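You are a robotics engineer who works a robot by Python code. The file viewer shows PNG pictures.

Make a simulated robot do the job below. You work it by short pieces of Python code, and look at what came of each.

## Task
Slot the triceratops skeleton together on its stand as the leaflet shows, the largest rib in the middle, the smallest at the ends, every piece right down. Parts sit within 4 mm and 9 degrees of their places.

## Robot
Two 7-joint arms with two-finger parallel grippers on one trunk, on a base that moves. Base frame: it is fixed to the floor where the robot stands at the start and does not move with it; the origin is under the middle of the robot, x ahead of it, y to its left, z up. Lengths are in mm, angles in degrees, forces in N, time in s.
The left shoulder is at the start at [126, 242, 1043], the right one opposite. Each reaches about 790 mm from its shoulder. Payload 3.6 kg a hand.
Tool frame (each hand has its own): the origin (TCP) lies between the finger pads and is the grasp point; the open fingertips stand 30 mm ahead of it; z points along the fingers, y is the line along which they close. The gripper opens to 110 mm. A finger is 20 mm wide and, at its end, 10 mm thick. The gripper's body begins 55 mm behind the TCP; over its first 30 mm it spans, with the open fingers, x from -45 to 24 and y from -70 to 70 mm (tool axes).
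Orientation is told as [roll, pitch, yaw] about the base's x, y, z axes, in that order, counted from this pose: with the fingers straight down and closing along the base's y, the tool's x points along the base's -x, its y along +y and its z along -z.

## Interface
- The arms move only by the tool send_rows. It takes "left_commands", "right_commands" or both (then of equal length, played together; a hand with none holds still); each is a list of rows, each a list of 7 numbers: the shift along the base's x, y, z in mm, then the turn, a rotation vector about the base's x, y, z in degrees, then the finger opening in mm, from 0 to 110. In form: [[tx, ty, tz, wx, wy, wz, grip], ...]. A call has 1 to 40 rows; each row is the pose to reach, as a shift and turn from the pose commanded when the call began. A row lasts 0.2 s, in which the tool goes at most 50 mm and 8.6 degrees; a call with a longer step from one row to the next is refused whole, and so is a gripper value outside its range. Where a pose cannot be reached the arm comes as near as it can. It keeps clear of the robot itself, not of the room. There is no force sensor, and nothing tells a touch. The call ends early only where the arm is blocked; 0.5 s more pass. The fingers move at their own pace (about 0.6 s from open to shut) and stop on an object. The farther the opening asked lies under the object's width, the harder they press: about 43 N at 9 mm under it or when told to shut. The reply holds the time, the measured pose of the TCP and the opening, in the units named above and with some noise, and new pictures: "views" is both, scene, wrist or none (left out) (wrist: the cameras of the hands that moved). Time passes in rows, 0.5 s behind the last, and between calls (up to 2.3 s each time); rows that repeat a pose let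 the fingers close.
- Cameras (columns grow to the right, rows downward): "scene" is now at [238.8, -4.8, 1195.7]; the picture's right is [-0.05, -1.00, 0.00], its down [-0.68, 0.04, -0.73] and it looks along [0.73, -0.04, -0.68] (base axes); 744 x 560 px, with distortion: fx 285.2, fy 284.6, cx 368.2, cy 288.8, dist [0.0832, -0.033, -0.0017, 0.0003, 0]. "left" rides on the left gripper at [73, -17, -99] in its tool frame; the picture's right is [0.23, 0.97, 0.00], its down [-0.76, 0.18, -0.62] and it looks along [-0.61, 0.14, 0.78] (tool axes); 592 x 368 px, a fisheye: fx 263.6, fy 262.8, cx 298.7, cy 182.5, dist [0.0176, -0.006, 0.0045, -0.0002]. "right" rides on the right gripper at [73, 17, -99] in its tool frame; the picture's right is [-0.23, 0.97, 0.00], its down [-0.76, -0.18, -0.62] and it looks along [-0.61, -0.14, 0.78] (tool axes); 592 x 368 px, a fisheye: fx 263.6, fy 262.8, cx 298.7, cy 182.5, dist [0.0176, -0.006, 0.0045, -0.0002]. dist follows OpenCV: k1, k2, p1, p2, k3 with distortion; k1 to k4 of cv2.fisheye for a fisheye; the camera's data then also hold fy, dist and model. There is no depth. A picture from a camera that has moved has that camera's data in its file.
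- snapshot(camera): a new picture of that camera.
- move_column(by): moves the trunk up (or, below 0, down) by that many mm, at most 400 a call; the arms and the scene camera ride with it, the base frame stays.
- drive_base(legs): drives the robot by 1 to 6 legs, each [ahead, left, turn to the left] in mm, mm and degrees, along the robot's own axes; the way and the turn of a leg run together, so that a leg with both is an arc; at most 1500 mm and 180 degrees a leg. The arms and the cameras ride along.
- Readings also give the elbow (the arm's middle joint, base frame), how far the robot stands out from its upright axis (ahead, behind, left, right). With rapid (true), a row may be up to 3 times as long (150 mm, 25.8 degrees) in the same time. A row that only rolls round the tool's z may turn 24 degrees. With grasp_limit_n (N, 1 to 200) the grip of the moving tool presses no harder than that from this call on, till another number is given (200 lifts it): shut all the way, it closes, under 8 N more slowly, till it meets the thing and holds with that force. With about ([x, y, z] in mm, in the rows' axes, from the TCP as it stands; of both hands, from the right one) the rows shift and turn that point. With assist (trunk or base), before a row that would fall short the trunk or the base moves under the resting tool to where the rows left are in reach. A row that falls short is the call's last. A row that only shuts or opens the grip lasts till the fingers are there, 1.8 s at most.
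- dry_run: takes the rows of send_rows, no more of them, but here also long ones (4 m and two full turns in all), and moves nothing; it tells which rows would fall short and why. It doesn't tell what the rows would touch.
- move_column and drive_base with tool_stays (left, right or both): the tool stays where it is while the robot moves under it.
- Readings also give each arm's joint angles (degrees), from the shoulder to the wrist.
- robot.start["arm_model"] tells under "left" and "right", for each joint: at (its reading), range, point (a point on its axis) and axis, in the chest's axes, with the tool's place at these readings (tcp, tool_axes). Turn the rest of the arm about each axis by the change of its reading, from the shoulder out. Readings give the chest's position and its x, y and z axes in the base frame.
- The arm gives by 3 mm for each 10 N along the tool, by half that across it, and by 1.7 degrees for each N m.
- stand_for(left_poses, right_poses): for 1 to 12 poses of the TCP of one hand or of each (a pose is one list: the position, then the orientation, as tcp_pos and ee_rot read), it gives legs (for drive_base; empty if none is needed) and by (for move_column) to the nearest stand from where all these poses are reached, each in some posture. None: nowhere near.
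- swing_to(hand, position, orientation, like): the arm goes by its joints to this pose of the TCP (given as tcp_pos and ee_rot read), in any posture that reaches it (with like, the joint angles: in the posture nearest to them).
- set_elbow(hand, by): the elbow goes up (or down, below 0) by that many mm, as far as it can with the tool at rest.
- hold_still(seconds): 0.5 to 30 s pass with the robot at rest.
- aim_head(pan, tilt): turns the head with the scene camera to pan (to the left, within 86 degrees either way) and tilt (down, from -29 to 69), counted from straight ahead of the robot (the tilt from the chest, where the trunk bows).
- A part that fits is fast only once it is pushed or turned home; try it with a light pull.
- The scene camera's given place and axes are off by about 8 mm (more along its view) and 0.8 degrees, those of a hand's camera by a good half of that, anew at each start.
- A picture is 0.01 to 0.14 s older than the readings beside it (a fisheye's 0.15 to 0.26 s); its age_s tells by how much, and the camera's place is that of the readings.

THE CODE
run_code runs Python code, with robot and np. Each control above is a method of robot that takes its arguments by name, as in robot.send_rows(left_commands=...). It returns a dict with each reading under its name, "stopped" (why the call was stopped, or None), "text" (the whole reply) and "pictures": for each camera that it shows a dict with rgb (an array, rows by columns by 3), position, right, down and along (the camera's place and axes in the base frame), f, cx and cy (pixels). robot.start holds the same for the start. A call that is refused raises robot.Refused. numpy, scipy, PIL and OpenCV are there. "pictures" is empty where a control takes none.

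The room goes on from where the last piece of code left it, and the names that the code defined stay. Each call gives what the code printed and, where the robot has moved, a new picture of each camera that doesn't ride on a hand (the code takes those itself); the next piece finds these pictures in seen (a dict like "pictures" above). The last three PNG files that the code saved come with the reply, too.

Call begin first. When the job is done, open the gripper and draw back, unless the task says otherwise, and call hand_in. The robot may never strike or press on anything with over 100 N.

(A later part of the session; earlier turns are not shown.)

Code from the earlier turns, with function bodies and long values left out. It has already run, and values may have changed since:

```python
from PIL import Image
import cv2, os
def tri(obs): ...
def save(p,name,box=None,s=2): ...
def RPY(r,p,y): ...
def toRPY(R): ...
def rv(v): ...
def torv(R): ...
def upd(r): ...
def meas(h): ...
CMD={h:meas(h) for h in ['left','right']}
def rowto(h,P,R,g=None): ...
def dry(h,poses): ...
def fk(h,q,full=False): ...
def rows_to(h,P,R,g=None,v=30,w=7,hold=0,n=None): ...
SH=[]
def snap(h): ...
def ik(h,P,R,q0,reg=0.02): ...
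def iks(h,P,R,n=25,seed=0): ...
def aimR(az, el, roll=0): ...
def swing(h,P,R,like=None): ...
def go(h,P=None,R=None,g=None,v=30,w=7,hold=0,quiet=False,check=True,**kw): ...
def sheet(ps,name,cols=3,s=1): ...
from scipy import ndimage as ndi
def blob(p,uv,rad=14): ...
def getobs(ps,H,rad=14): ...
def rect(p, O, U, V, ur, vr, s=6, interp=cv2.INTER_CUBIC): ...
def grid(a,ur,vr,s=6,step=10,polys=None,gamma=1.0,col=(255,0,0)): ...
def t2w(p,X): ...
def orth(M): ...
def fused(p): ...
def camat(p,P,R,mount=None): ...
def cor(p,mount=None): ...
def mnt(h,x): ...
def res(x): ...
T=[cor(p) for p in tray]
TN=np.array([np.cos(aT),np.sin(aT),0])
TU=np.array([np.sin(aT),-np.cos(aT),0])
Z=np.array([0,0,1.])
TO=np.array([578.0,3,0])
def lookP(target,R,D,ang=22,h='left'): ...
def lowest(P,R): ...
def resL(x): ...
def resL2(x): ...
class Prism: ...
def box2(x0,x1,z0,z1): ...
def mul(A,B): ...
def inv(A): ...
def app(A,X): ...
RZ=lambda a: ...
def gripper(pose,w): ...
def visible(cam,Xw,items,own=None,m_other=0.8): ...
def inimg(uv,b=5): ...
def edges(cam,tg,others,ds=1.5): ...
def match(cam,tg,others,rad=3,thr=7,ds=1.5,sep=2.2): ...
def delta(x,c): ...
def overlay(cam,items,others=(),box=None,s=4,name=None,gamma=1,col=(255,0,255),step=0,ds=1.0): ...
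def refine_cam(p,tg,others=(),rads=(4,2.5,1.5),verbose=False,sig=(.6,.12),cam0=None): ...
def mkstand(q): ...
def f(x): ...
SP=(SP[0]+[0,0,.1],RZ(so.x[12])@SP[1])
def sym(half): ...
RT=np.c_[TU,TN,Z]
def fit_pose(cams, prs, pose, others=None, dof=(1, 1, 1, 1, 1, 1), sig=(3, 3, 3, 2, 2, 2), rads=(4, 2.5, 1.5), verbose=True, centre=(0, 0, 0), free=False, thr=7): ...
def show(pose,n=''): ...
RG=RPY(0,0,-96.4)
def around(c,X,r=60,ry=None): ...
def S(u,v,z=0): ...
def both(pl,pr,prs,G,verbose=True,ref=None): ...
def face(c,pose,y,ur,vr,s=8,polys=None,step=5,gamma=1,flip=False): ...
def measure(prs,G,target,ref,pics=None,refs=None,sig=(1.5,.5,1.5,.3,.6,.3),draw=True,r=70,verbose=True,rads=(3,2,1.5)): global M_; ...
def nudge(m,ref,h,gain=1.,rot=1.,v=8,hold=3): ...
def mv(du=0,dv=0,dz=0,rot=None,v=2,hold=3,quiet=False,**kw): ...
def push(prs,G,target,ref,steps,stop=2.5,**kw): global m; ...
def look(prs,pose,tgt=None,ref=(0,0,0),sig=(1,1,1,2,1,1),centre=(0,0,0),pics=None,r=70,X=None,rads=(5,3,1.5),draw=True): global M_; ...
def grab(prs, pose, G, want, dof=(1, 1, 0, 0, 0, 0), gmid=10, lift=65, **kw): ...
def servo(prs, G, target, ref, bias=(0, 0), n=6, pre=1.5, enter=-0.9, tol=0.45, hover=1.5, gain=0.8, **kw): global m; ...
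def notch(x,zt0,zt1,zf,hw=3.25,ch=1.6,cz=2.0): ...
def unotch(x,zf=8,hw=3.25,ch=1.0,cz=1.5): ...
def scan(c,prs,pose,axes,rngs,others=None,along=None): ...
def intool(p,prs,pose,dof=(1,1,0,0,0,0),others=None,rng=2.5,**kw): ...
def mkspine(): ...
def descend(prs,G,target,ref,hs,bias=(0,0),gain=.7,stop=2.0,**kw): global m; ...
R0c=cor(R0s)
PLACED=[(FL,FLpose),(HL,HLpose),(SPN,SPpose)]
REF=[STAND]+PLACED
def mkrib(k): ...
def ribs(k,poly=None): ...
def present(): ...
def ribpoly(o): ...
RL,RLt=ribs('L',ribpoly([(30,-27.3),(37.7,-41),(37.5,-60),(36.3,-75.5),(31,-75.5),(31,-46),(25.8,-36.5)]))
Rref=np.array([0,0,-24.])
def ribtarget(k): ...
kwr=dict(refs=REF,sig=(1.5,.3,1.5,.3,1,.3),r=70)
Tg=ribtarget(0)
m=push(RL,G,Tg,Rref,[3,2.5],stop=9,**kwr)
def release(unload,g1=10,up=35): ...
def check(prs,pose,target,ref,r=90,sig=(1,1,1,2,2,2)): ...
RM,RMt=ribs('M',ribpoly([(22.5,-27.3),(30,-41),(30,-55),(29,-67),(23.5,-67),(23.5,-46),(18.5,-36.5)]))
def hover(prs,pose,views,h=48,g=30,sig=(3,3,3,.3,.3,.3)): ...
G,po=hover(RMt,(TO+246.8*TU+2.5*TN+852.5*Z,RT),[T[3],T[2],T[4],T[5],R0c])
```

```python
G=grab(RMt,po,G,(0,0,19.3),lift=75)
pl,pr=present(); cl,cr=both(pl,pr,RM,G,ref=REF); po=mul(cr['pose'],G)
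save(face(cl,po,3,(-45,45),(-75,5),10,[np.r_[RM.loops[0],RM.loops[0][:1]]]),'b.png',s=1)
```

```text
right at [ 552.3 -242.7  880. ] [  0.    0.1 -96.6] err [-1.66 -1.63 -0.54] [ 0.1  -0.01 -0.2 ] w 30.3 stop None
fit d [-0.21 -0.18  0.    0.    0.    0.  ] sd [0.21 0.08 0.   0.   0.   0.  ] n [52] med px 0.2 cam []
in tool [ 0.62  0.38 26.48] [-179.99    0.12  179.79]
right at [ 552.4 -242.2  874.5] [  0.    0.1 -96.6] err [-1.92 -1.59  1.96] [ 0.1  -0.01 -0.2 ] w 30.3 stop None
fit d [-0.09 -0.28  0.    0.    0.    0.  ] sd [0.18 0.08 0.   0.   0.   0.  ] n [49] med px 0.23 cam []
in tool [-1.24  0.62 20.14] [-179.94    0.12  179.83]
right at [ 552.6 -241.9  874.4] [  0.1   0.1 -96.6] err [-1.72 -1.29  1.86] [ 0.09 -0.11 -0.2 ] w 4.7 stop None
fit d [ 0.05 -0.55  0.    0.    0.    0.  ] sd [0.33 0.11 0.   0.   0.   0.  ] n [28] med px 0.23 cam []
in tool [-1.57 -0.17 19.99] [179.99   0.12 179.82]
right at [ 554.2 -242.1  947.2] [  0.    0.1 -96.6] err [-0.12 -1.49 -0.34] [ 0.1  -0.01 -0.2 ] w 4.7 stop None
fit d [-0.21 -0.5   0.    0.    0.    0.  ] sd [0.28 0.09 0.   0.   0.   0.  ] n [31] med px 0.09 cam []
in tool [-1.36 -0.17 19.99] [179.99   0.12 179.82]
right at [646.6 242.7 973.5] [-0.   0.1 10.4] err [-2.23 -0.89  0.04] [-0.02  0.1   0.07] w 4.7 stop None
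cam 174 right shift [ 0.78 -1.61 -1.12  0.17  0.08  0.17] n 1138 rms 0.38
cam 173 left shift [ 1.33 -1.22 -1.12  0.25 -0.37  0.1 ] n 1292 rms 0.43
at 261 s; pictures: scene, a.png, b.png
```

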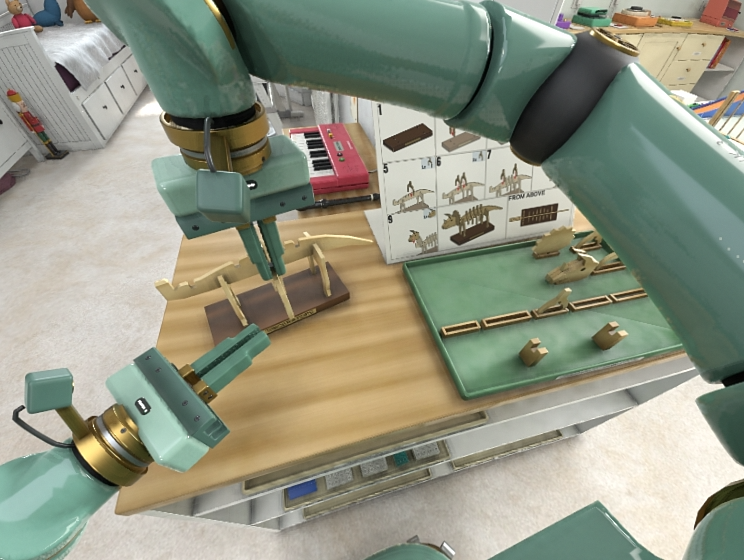

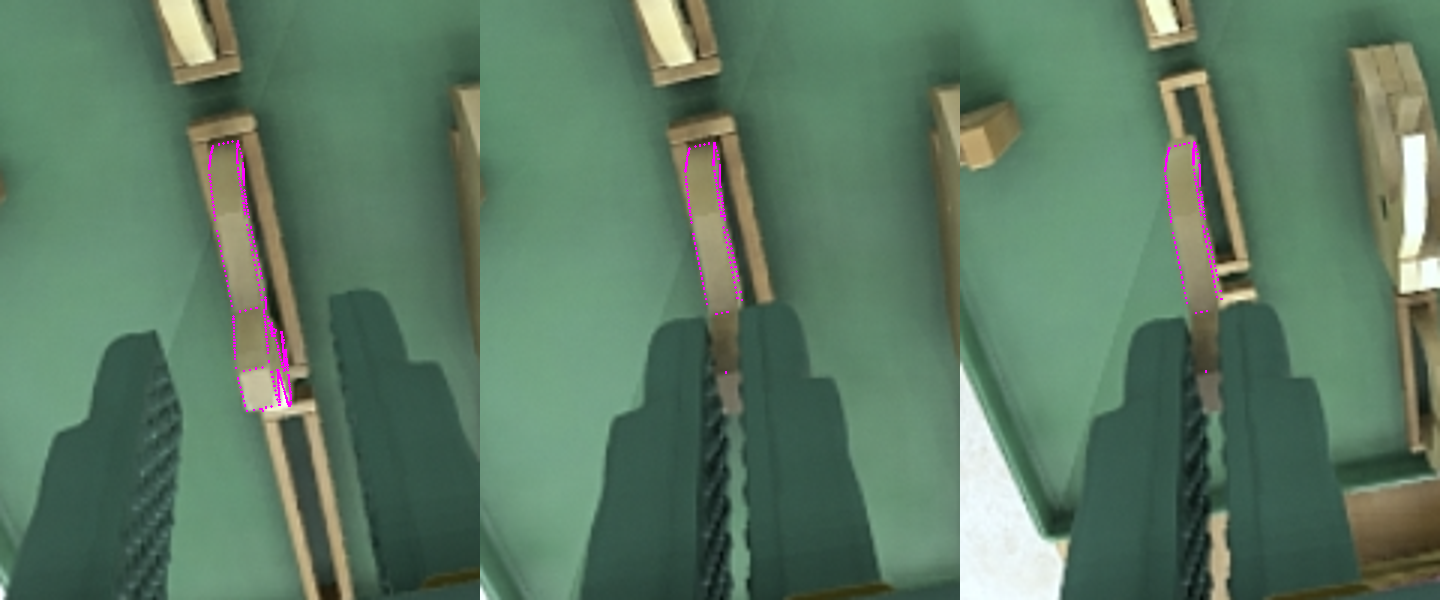

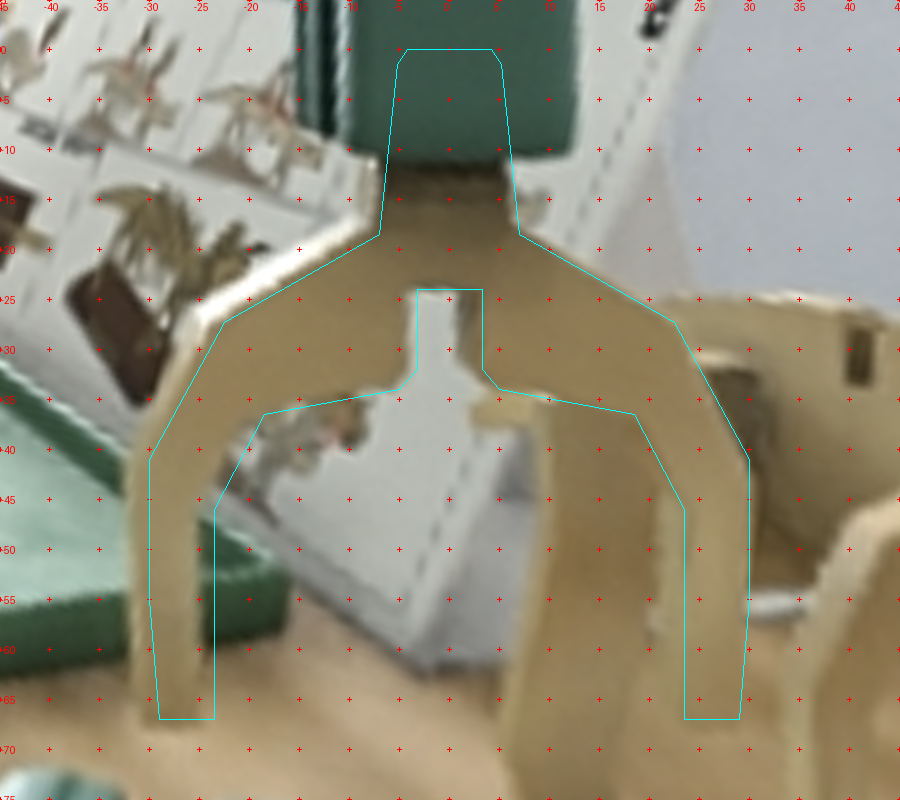

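```python
RM,RMt=ribs('M',ribpoly([(23.8,-27.2),(30.6,-41),(30.5,-55),(29.7,-67.7),(24.5,-67.7),(24.4,-45),(20,-36.3)]))
def over(prs,G,Tg,ref,pics,kw,top=230):
    global m
    m=measure(prs,G,Tg,ref,pics=pics,draw=False,verbose=False,**kw); G=m['G']; show(G,'G'); u=app(inv(SP),Tg[0])[0]
    go('right',S(u,-80,top),quiet=True); go('right',S(u,0,top),quiet=True)
    zt=app(inv(SP),Tg[0])[2]+G[0][2]+42; go('right',S(u,0,zt),v=12,hold=3,quiet=True)
    m=measure(prs,G,Tg,ref,verbose=False,**kw); show(m['G'],'G'); G=(0.5*(G[0]+m['G'][0]),orth(G[1]+m['G'][1])); return G
Tg=ribtarget(1); G=over(RM,G,Tg,Rref,(pl,pr),kwr)
assert np.abs(m['e'][:2]).max()<4
descend(RM,G,Tg,Rref,[30,24,18,12,7,2],**kwr)
```

```text
ERR u,v,z [-29.63 -80.    25.82] rot [-0.3  -0.15  0.37]  (own cam only [-29.86 -79.48  25.75] )
G [-0.85 -0.42 19.93] [-179.98    0.1   179.77]
ERR u,v,z [ 2.13  1.   41.21] rot [-0.67 -0.11 -0.02]  (own cam only [ 2.08  1.16 41.11] )
G [-0.88 -0.5  19.83] [-179.91   -0.35 -179.93]
ERR u,v,z [ 0.33  0.46 30.32] rot [-0.78 -0.07  0.  ]  (own cam only [ 0.3   0.48 30.14] )
ERR u,v,z [ 0.6  -0.87 24.12] rot [-0.77 -0.14 -0.03]  (own cam only [ 0.61 -0.79 23.81] )
ERR u,v,z [ 0.23  0.05 18.32] rot [-0.88 -0.09 -0.12]  (own cam only [ 0.18  0.05 18.15] )
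ERR u,v,z [ 0.39 -0.16 11.77] rot [-0.7  -0.01  0.16]  (own cam only [ 0.42 -0.14 11.5 ] )
ERR u,v,z [0.41 0.3  7.72] rot [-0.74  0.05  0.14]  (own cam only [0.42 0.35 7.58] )
ERR u,v,z [0.4  0.48 0.82] rot [-0.58  0.18  0.18]  (own cam only [0.39 0.49 0.74] )
at 271 s; pictures: scene, a.png
```

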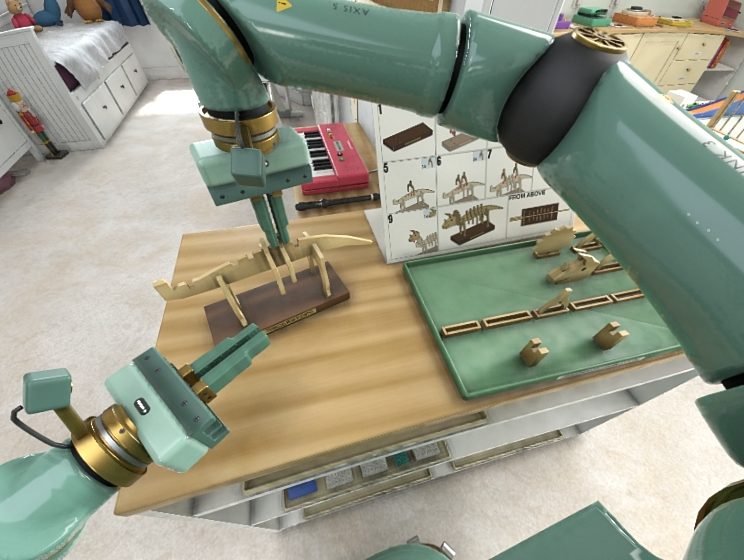

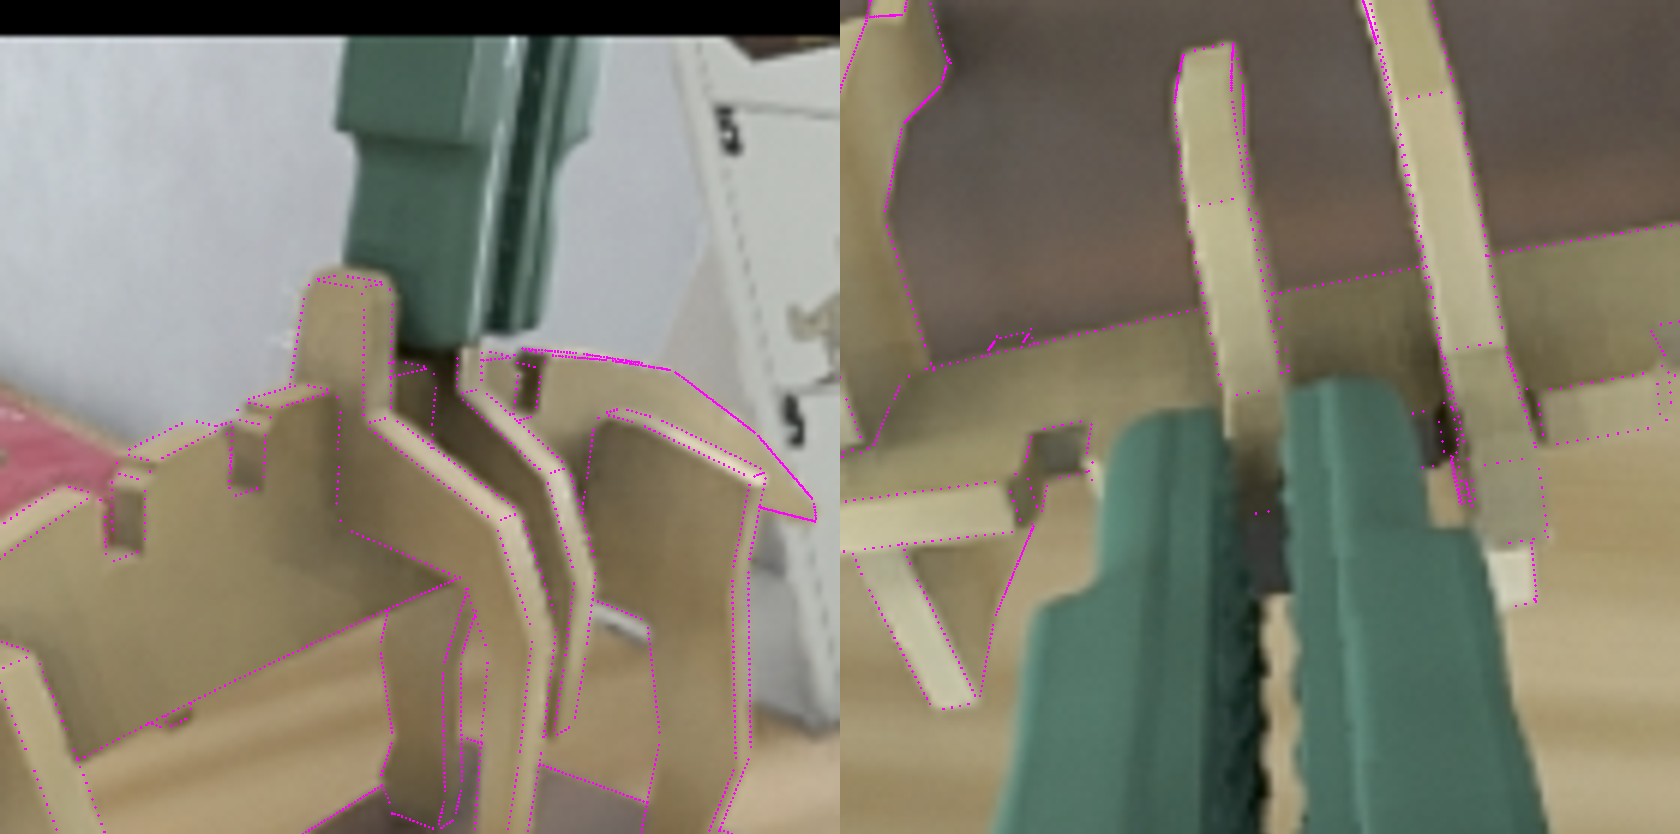

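```python
m=push(RM,G,Tg,Rref,[2.5,2.5],stop=9,**kwr)
if abs(m['e'][2])<1:
    release(3.5,g1=10); po=check(RM,m['po'],Tg,Rref); PLACED.append((RM,po)); REF.append(PLACED[-1])
HV=[p for p in SH if p['cam']=='right' and p['tcp'][0][1]<-230 and p['id']>140]; print([(p['id'],p['tcp'][0]) for p in HV])
cH=cor(HV[0])
for n,o in [('M2',[(cH,(403,113)),(T[4],(337.2,136)),(T[5],(349,212.7))]),('S2',[(cH,(472,103)),(T[5],(401.6,204.6))])]:
    X,e=tri(o); print(n,X,e,(X-TO)@TU,(X-TO)@TN)
```

```text
right at [731.4 229.  946.5] [-0.   0.1 10.4] err [-0.86 -0.    1.44] [-0.02  0.1   0.07] w 4.7 stop None
ERR u,v,z [ 0.4   0.19 -0.26] rot [-0.89  0.29  0.25]  (own cam only [ 0.39  0.15 -0.29] )
   lag 1.4
right at [731.5 226.4 946.6] [ 0.   0.  10.4] err [-0.76 -2.6   4.04] [0.   0.   0.07] w 4.7 stop None
ERR u,v,z [ 0.32  0.16 -0.22] rot [-0.77  0.14  0.19]  (own cam only [ 0.32  0.2  -0.45] )
   lag 4.0
right at [730.8 229.8 948.8] [ 0.   0.2 10.4] err [-1.46  0.8   2.74] [-0.04  0.2   0.07] w 9.3 stop None
fit d [-0.24  0.33  0.61 -0.01 -0.46 -0.03] sd [0.12 0.11 0.2  0.36 0.32 0.37] n [100, 79] med px 0.25 cam []
SEAT u,v,z [-0.01 -0.07  0.39] rot [-0.3   0.12  0.15]
[(143, array([ 541.8, -325.3,  911. ])), (144, array([ 542.8, -329. ,  887.1])), (145, array([ 545.5, -326.3,  878.6])), (146, array([ 545. , -326. ,  878.9])), (147, array([ 544.6, -326.1,  953. ])), (168, array([ 552.7, -243.9,  901.8])), (169, array([ 552.3, -242.7,  880. ])), (170, array([ 552.4, -242.2,  874.5])), (171, array([ 552.6, -241.9,  874.4])), (172, array([ 554.2, -242.1,  947.2]))]
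M2 [ 608.53 -344.27  845.62] [3.6936736546445594, 1.5038996998407415, 2.091836258666592] 341.6988173119617 69.05327889238302
S2 [ 667.31 -349.6   846.85] [1.5335878282140798, 1.0403378207142002] 340.44377164452777 128.05729997747324
at 277 s; pictures: scene, a.png
```

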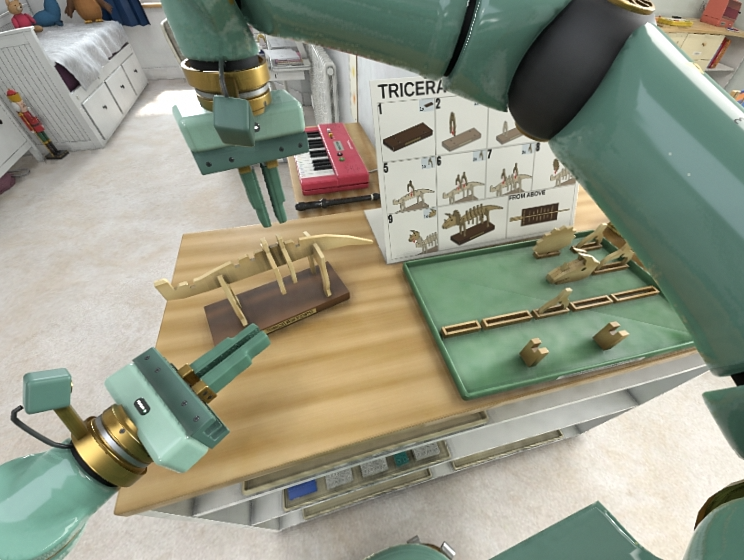

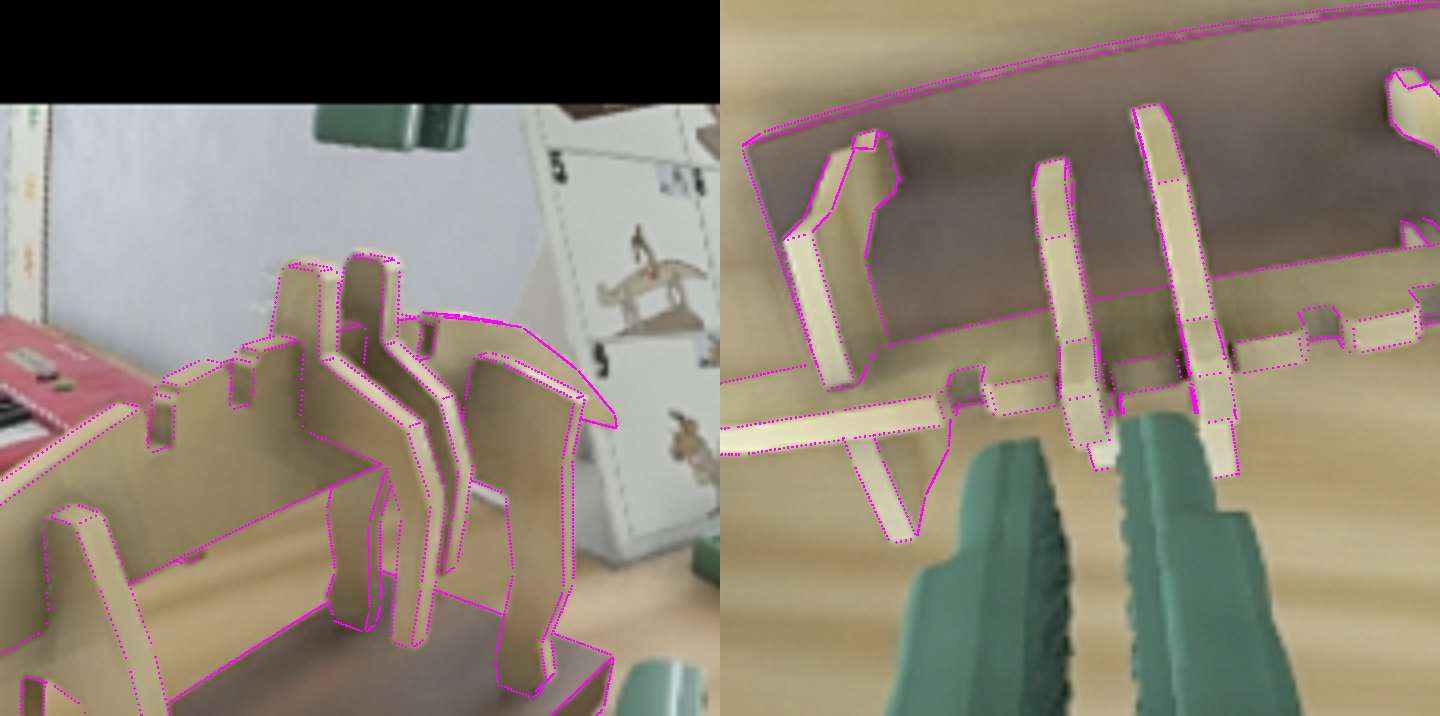

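```python
def leaf(v,off,tilt,ur=(-40,380),vr=(10,250)):
    V=np.cos(np.radians(tilt))*Z+np.sin(np.radians(tilt))*TN; O=TO+off*TN+783*Z
    a=cv2.cvtColor(rect(v,O,TU,V,ur,vr,.7,cv2.INTER_LINEAR),cv2.COLOR_RGB2GRAY).astype(np.float32)
    return cv2.GaussianBlur(a,(0,0),1)-cv2.GaussianBlur(a,(0,0),4),a>0
best=[]
for off in range(170,205,2):
    for tilt in range(4,26,2):
        L_=[leaf(v,off,tilt) for v in (T[2],T[4],T[5],T[6],cH)]; sc_=0
        for i in range(5):
            for j in range(i):
                k=ndi.binary_erosion(L_[i][1]&L_[j][1],iterations=6); sc_+=(np.clip(L_[i][0],-20,20)*np.clip(L_[j][0],-20,20))[k].sum()
        best.append((sc_,off,tilt))
best.sort(reverse=True); print(best[:4]); _,off,tilt=best[0]
V=np.cos(np.radians(tilt))*Z+np.sin(np.radians(tilt))*TN; ur=(-70,400);vr=(0,330)
sheet([grid(rect(v,TO+off*TN+783*Z,TU,V,ur,vr,2),ur,vr,2,50) for v in (T[5],cH)],'b.png',cols=2)
M2p=(TO+338*TU+67*TN+852.5*Z,RT)
M2p,o=scan(cH,RMt,M2p,(0,1),(np.arange(-6,6.1,.5),np.arange(-5,5.1,.5))); print(o[:2])
M2p=fit_pose([cH,T[3],T[4],T[5]],RMt,M2p,free=True,sig=(3,3,1,.3,.3,.3)); show(M2p); print((M2p[0]-TO)@TU,(M2p[0]-TO)@TN)
sheet([overlay(k,[(RM,M2p)],gripper(k['pose'],k['w']),around(k,app(M2p,[0,0,-25]),50),5) for k in (cH,T[3],T[4])],'a.png',cols=3)
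```

```text
[(np.float32(4.0467238e+06), 192, 24), (np.float32(4.0123522e+06), 190, 24), (np.float32(3.9385588e+06), 194, 24), (np.float32(3.857693e+06), 188, 24)]
[(np.float64(707.2127049248162), array([1., 2., 0.])), (np.float64(700.7505360862104), array([1.5, 2. , 0. ]))]
fit d [-0.15  0.32  0.11 -0.99  1.03  0.46] sd [0.4  0.26 0.62 0.22 0.28 0.2 ] n [179, 200, 72, 66] med px 0.19 cam [ 0.14  0.09 -0.08  0.71 -0.02  0.06 -0.08 -0.41  0.05 -0.18  0.04 -0.04]
 [ 609.12 -341.47  852.61] [ -0.98   1.04 -95.95]
338.85425091148244 69.31917548000142
at 277 s; pictures: b.png, a.png
```

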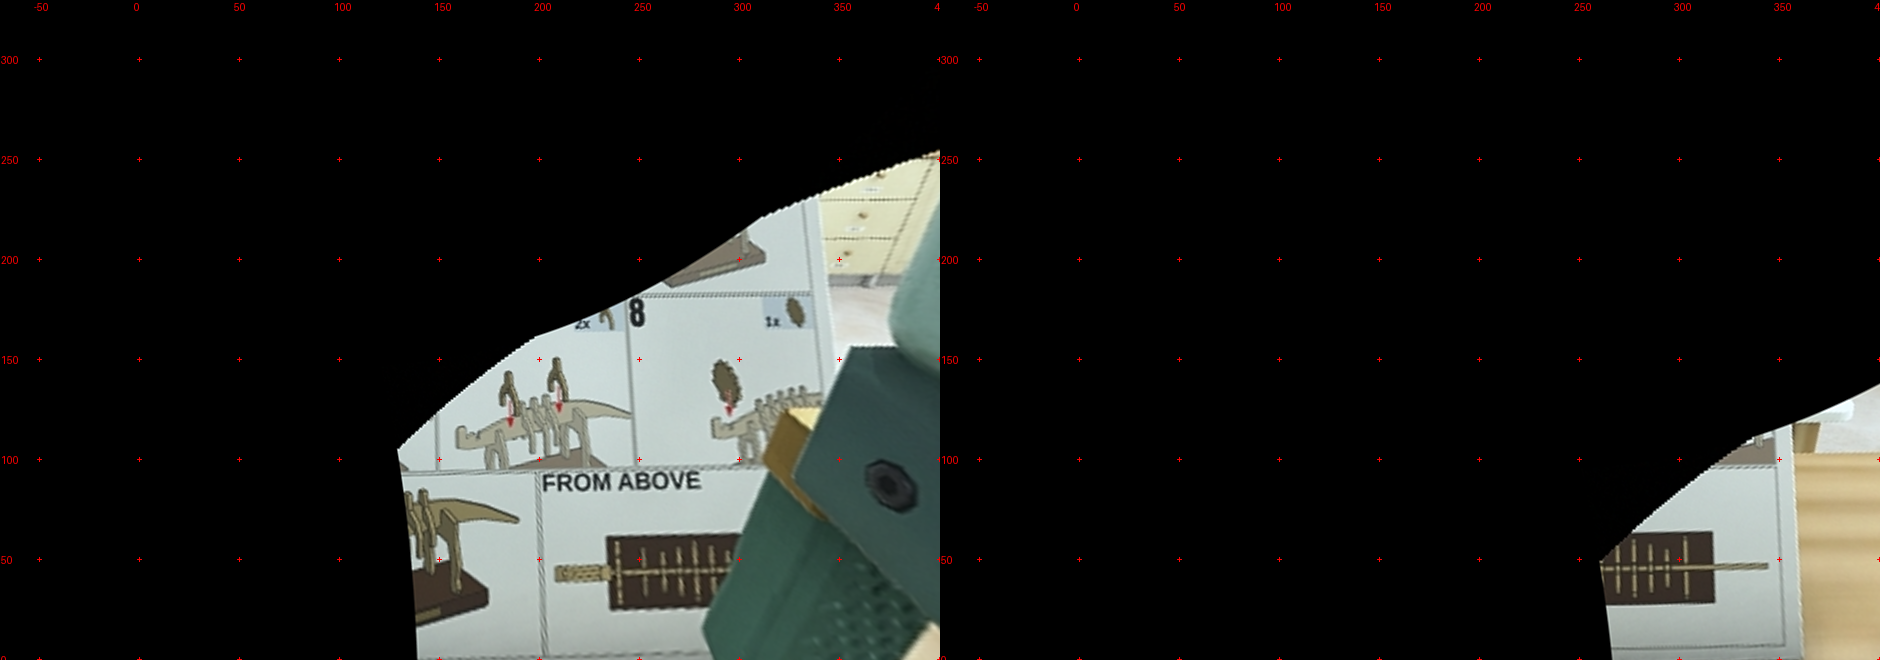

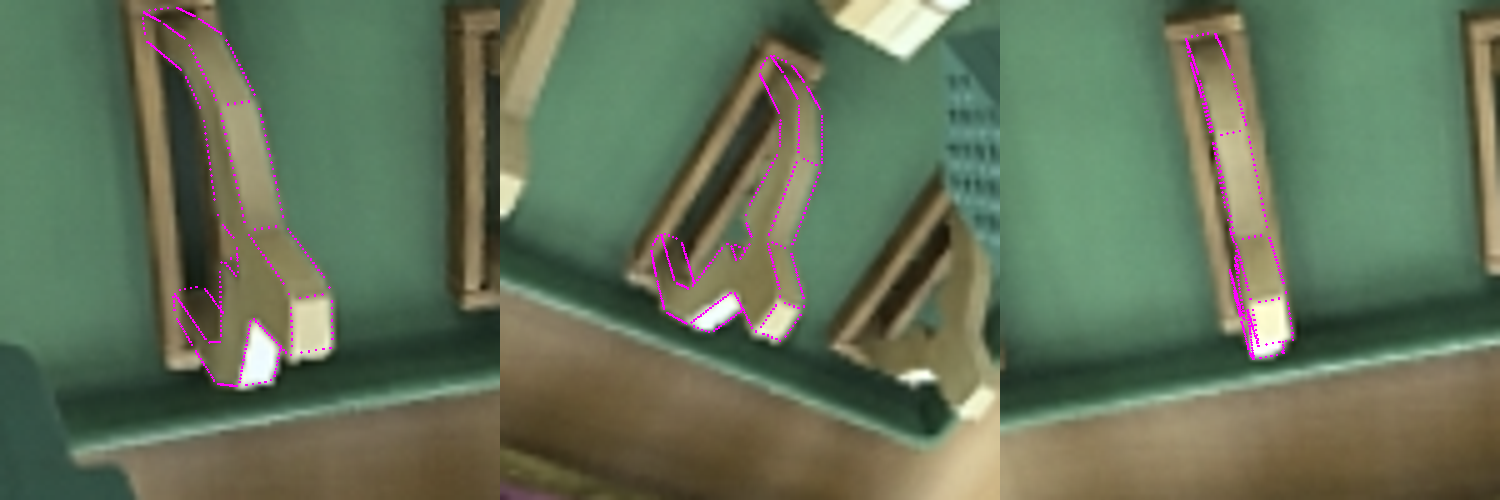

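```python
G,po=hover(RMt,(M2p[0],RT),[cH,T[3],T[4],T[5]])
assert np.abs(G[0][:2]).max()<4
G=grab(RMt,po,G,(0,0,19.3),lift=75); os.replace('a.png','c.png'); Image.open('c.png').save('c.png')
pl,pr=present(); Tg=ribtarget(-1); G=over(RM,G,Tg,Rref,(pl,pr),kwr)
```

```text
right at [ 607.8 -343.5  902.3] [ -0.1   0.  -96.4] err [-1.32 -2.03  1.69] [0.01 0.1  0.  ] w 30.6 stop None
fit d [-0.09 -0.22  0.19 -0.66  0.82  0.37] sd [0.4  0.26 0.66 0.2  0.26 0.18] n [178, 199, 81, 68, 68] med px 0.21 cam [ 0.09  0.05 -0.06  0.69 -0.05  0.09 -0.12 -0.46  0.05 -0.16  0.04 -0.03  1.16  0.87 -0.04]
 [ 608.91 -341.35  852.8 ] [ -0.65   0.83 -96.03]
fit d [-0.23 -0.3   0.    0.    0.    0.  ] sd [0.16 0.08 0.   0.   0.   0.  ] n [72] med px 0.18 cam []
in tool [ 1.41 -0.46 49.32] [-179.92    0.03  179.95]
right at [ 607.1 -340.3  879.2] [ -0.1   0.  -96.3] err [-1.72 -0.28  0.61] [0.01 0.1  0.1 ] w 30.6 stop None
fit d [-0.05 -0.24  0.    0.    0.    0.  ] sd [0.23 0.08 0.   0.   0.   0.  ] n [65] med px 0.29 cam []
in tool [-0.64 -0.24 26.18] [-179.91    0.03 -179.96]
right at [ 607.1 -342.1  870.9] [ -0.1   0.  -96.4] err [-1.46 -1.59  0.31] [0.01 0.1  0.  ] w 30.6 stop None
fit d [ 0.5  -0.25  0.    0.    0.    0.  ] sd [0.21 0.08 0.   0.   0.   0.  ] n [60] med px 0.28 cam []
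in tool [ 0.19  0.09 18.57] [-179.94    0.01  179.96]
right at [ 606.5 -342.7  871.2] [  0.    0.  -96.3] err [-2.06 -2.19  0.61] [0.  0.  0.1] w 4.7 stop None
fit d [ 0.13 -0.32  0.    0.    0.    0.  ] sd [0.26 0.11 0.   0.   0.   0.  ] n [33] med px 0.22 cam []
in tool [ 0.49 -0.08 18.31] [-179.94    0.01 -179.97]
right at [ 606.7 -341.7  947.5] [ -0.1   0.  -96.4] err [-1.86 -1.19  1.91] [0.01 0.1  0.  ] w 4.7 stop None
fit d [ 2.02 -0.42  0.    0.    0.    0.  ] sd [0.31 0.08 0.   0.   0.   0.  ] n [35] med px 0.1 cam []
in tool [ 0.97  0.   18.31] [-179.94    0.01 -179.97]
right at [648.  242.  974.2] [ 0.2  0.1 10.3] err [-0.83 -1.59  0.74] [ 0.18  0.13 -0.03] w 4.7 stop None
ERR u,v,z [ 13.51 -80.08  26.69] rot [-0.41  0.13 -0.11]  (own cam only [ 13.02 -80.74  28.15] )
G [ 0.26 -0.53 19.75] [-179.87   -0.1  -179.93]
ERR u,v,z [ 1.64 -0.23 42.94] rot [-0.88  0.31 -0.13]  (own cam only [ 1.64 -0.21 42.86] )
G [ 0.03 -0.65 19.68] [-179.58   -0.7   180.  ]
at 303 s; pictures: scene, b.png, c.png, a.png
```

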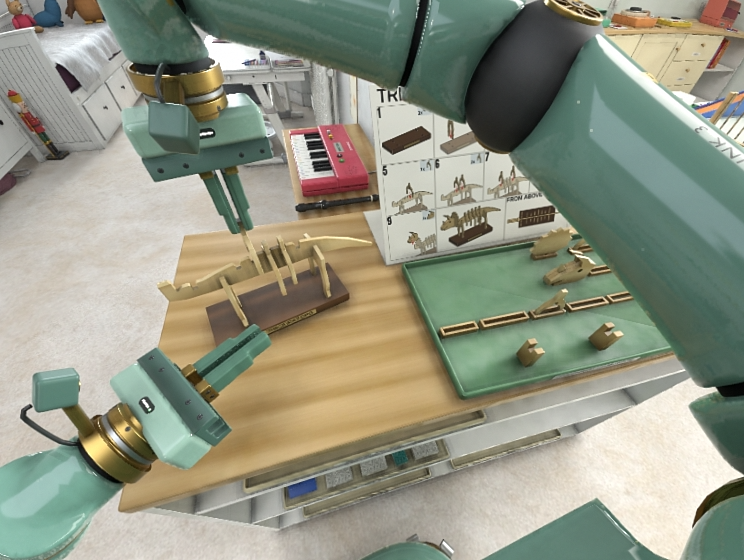

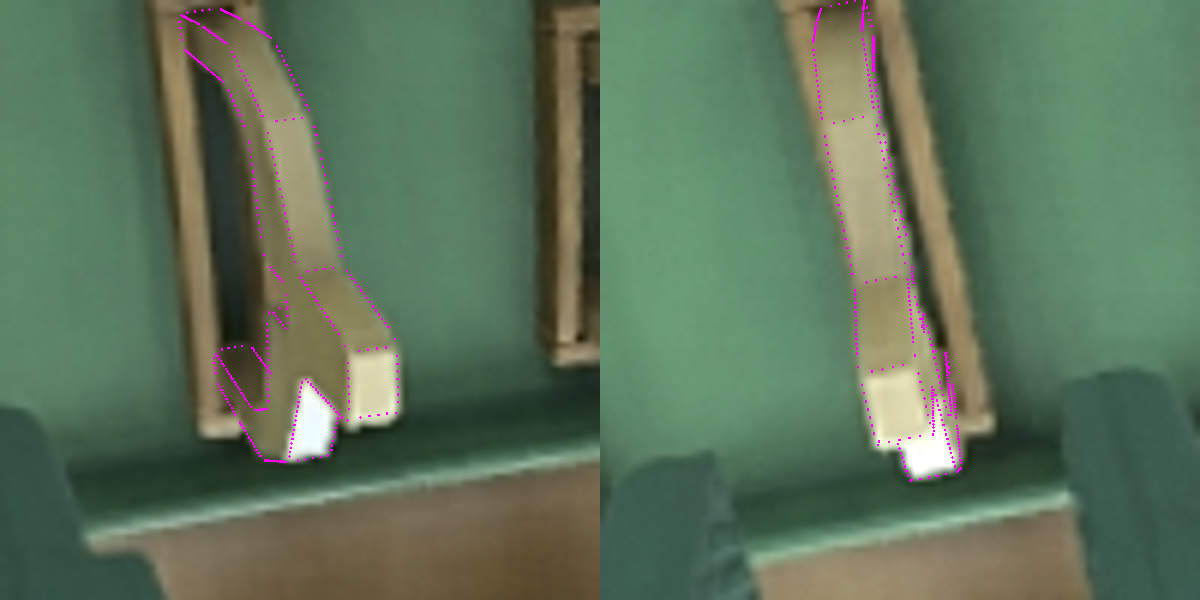

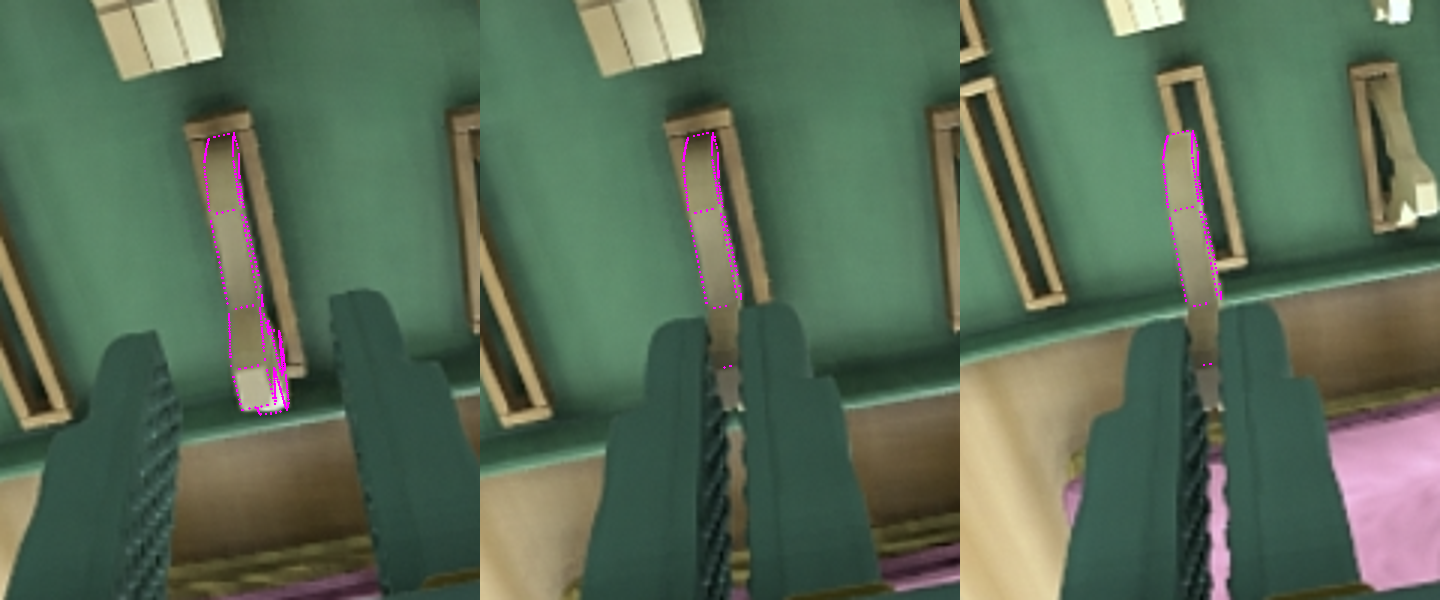

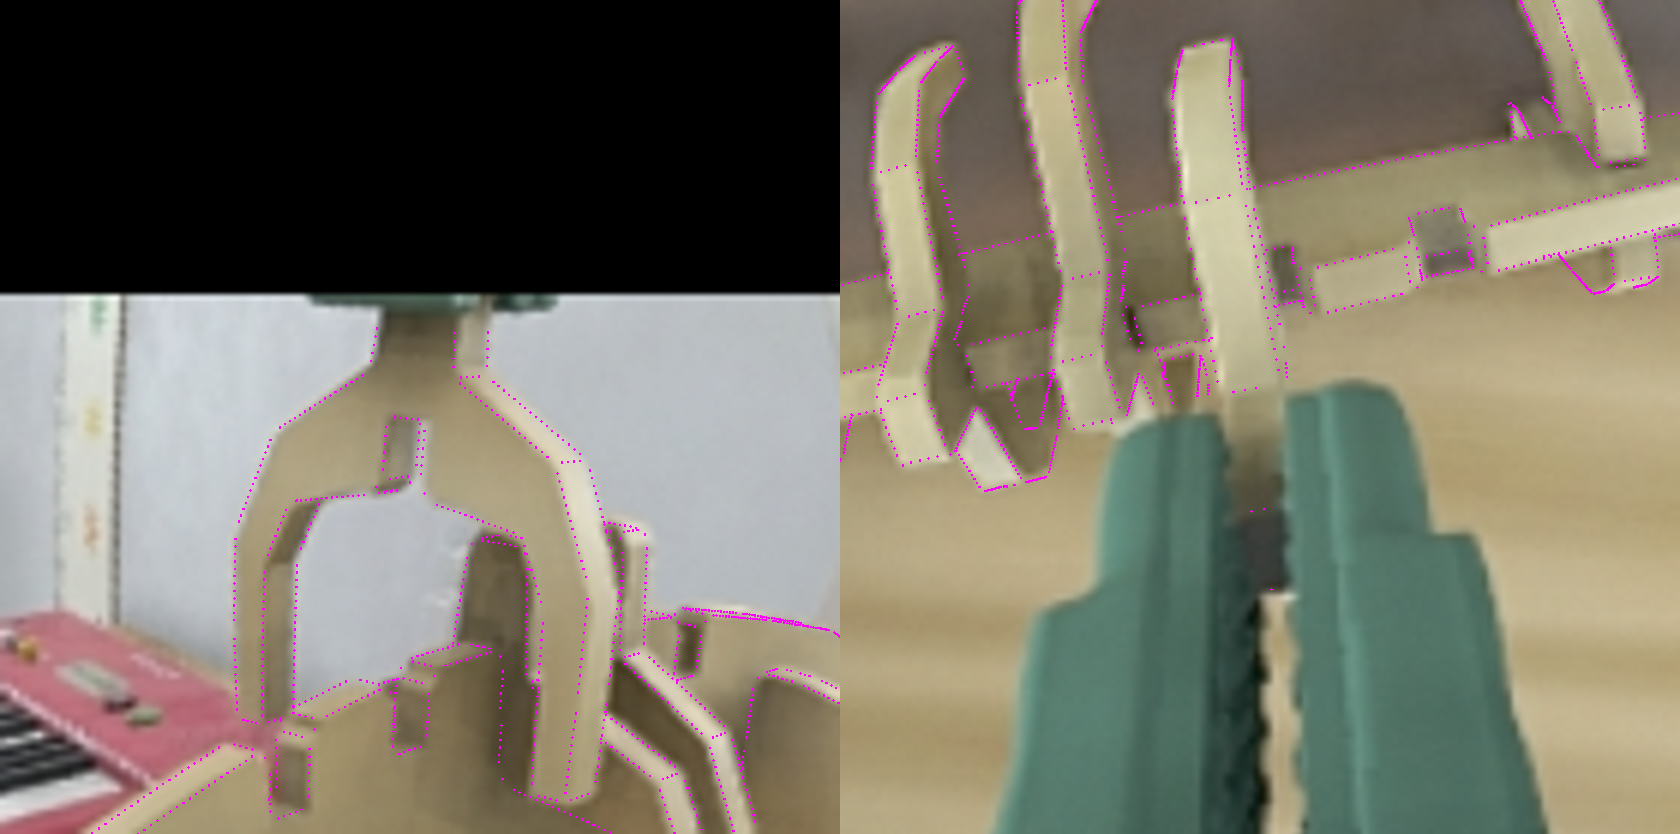

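```python
def seat(prs,G,Tg,ref,kw,hs=(30,24,18,12,7,2),g1=10):
    global m
    if not descend(prs,G,Tg,ref,hs,**kw): return None
    z0=m['e'][2]; a=max(z0,0)+1.5; m=push(prs,G,Tg,ref,[a,2.5],stop=9,**kw); lag=a+2.5-(z0-m['e'][2])
    if abs(m['e'][2])>1.2: print('not seated'); return None
    release(lag-.3,g1=g1); po=check(prs,m['po'],Tg,ref)
    for q in (prs if isinstance(prs,list) else [prs]): PLACED.append((q,po)); REF.append(PLACED[-1])
    return po
po=seat(RM,G,Tg,Rref,kwr)
```

```text
ERR u,v,z [ 0.86 -0.04 29.87] rot [-1.08  0.27 -0.2 ]  (own cam only [ 0.84 -0.01 29.66] )
ERR u,v,z [ 0.74 -0.85 23.92] rot [-1.08  0.12 -0.37]  (own cam only [ 0.68 -0.89 23.76] )
ERR u,v,z [ 0.38 -0.63 17.95] rot [-1.04  0.12 -0.63]  (own cam only [ 0.25 -0.5  17.57] )
ERR u,v,z [-0.25  0.2  11.76] rot [-0.86  0.09 -0.36]  (own cam only [-0.3   0.24 11.53] )
ERR u,v,z [ 0.18 -0.22  7.85] rot [-0.46  0.09 -0.6 ]  (own cam only [ 0.07 -0.05  7.52] )
ERR u,v,z [0.12 0.12 1.38] rot [-0.84  0.27 -0.6 ]  (own cam only [-0.    0.22  1.32] )
right at [724.7 270.4 944.8] [ 0.2  0.  10.3] err [-1.7  -0.65  0.84] [ 0.2   0.04 -0.03] w 4.7 stop None
ERR u,v,z [ 0.14  0.07 -0.74] rot [-0.74  0.17 -0.77]  (own cam only [ 0.02  0.3  -1.01] )
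   lag 0.8
right at [724.3 268.1 945.9] [ 0.2  0.  10.3] err [-2.1  -2.95  4.44] [ 0.2   0.04 -0.03] w 4.7 stop None
ERR u,v,z [ 0.13  0.04 -0.73] rot [-0.66  0.15 -0.79]  (own cam only [ 0.02  0.32 -1.25] )
   lag 3.3
right at [725.2 271.1 945.7] [ 0.2  0.1 10.3] err [-1.2   0.05  1.27] [ 0.18  0.13 -0.03] w 9.5 stop None
fit d [ 0.26  0.27  0.02  0.16 -0.42  0.94] sd [0.12 0.12 0.17 0.35 0.32 0.39] n [132, 76] med px 0.26 cam []
SEAT u,v,z [-0.14  0.31 -0.71] rot [-0.23  0.31  0.14]
at 316 s; pictures: scene, a.png
```

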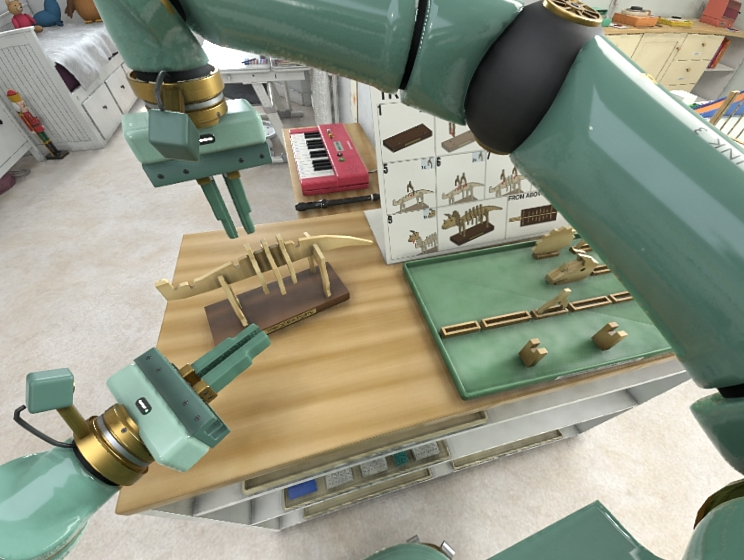

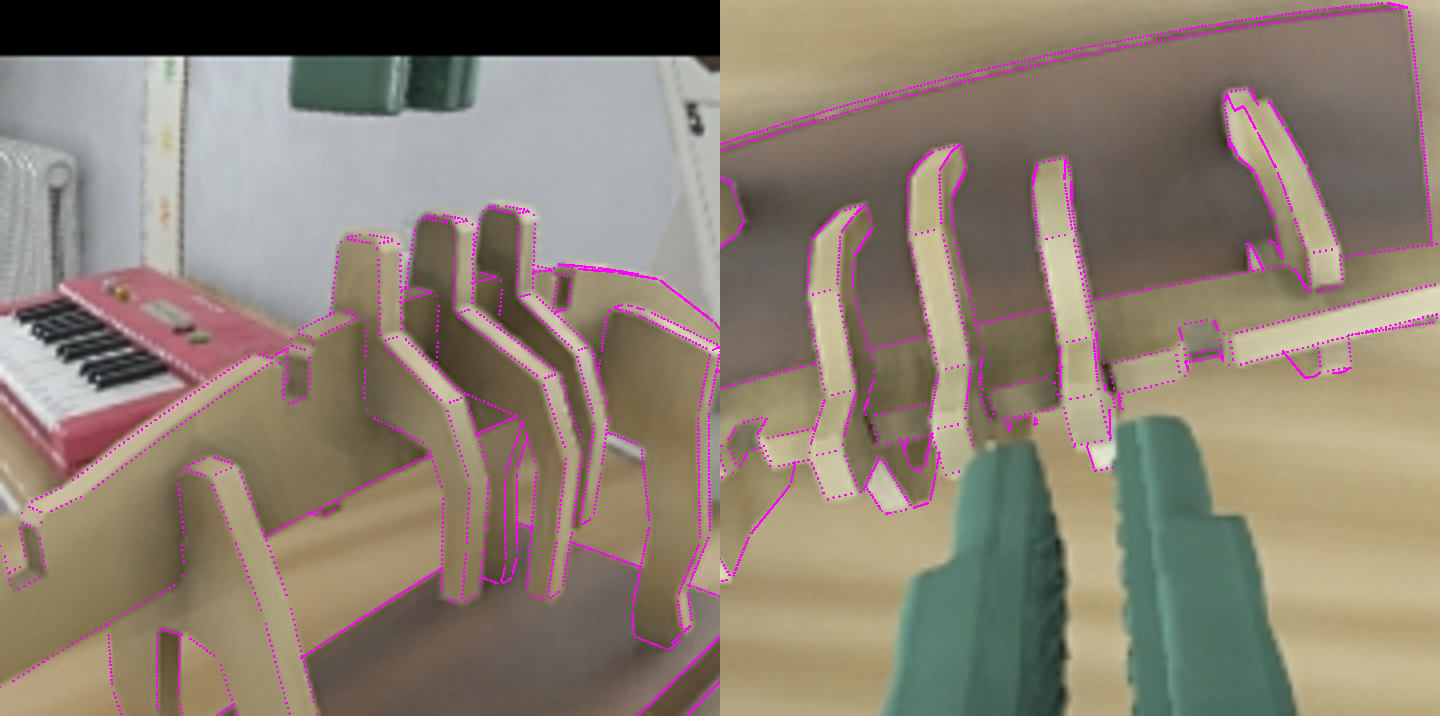

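```python
RSm,RSt=ribs('S',ribpoly([(17.5,-27.2),(23.6,-41),(23.5,-50),(23,-59),(17.8,-59),(17.6,-44),(14,-36.2)]))
G,po=hover(RSt,(TO+171.5*TU+2.7*TN+844.5*Z,RT),[T[2],T[1],T[5],T[0],R0c])
assert np.abs(G[0][:2]).max()<4
G=grab(RSt,po,G,(0,0,20.0),lift=75)
pl,pr=present(); cl,cr=both(pl,pr,RSm,G,ref=REF); po=mul(cr['pose'],G)
save(face(cl,po,3,(-40,40),(-70,5),10,[np.r_[RSm.loops[0],RSm.loops[0][:1]]]),'c.png',s=1)
```

```text
right at [ 560.5 -168.7  892.8] [ -0.2   0.2 -96.5] err [-1.07 -0.97  0.3 ] [ 0.22  0.18 -0.1 ] w 30.2 stop None
fit d [-0.12 -0.39  1.49 -0.74  0.8   0.26] sd [0.23 0.23 0.48 0.24 0.3  0.29] n [135, 124, 131, 120, 66, 40] med px 0.16 cam [ 0.14 -0.04  0.04 -1.21  0.08 -0.05 -1.2   0.09  0.    0.06  0.74 -0.04 -0.   -0.07 -0.02 -0.06 -0.21  0.07]
 [ 561.2  -167.57  845.99] [ -0.74   0.8  -96.15]
fit d [-0.37 -0.23  0.    0.    0.    0.  ] sd [0.19 0.11 0.   0.   0.   0.  ] n [42] med px 0.22 cam []
in tool [ 0.71  0.7  47.19] [-179.77    0.23  179.96]
right at [ 561.  -167.9  875.4] [ -0.2   0.2 -96.5] err [-1.34 -0.79  2.09] [ 0.22  0.18 -0.1 ] w 30.2 stop None
fit d [-0.16 -0.48  0.    0.    0.    0.  ] sd [0.17 0.1  0.   0.   0.   0.  ] n [42] med px 0.24 cam []
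in tool [-0.87 -0.4  29.04] [-179.8     0.18  179.93]
right at [ 559.9 -169.   867.1] [ -0.2   0.2 -96.5] err [-2.04 -1.24  1.79] [ 0.22  0.18 -0.1 ] w 30.2 stop None
fit d [ 0.16 -0.39  0.    0.    0.    0.  ] sd [0.17 0.09 0.   0.   0.   0.  ] n [41] med px 0.2 cam []
in tool [ 0.07  0.94 20.56] [-179.77    0.23  179.91]
right at [ 560.7 -169.9  866.4] [ -0.2   0.2 -96.5] err [-1.99 -2.05  1.09] [ 0.22  0.18 -0.1 ] w 30.2 stop None
right at [ 561.  -169.4  865.6] [ -0.2   0.3 -96.5] err [-1.69 -1.55  0.29] [ 0.32  0.17 -0.1 ] w 4.6 stop None
fit d [-1.11 -0.02  0.    0.    0.    0.  ] sd [3.41 0.29 0.   0.   0.   0.  ] n [12] med px 0.17 cam []
in tool [-0.26  0.29 20.28] [-179.79    0.28  179.93]
right at [ 561.  -168.5  941.3] [  0.    0.2 -96.4] err [-1.69 -0.65  0.99] [ 0.2  -0.02  0.  ] w 4.7 stop None
fit d [ 0.53 -0.47  0.    0.    0.    0.  ] sd [0.97 0.15 0.   0.   0.   0.  ] n [23] med px 0.13 cam []
in tool [ 1.71  0.32 20.29] [-179.79    0.28  179.93]
right at [646.1 241.7 974.8] [ 0.   0.  10.4] err [-2.73 -1.89  1.34] [0.   0.   0.07] w 4.7 stop None
cam 228 right shift [ 1.01 -1.48 -0.59  0.24 -0.1   0.24] n 1163 rms 0.38
cam 227 left shift [ 0.99 -1.69 -1.68  0.24 -0.45  0.04] n 1422 rms 0.47
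at 337 s; pictures: scene, b.png, a.png, c.png
```

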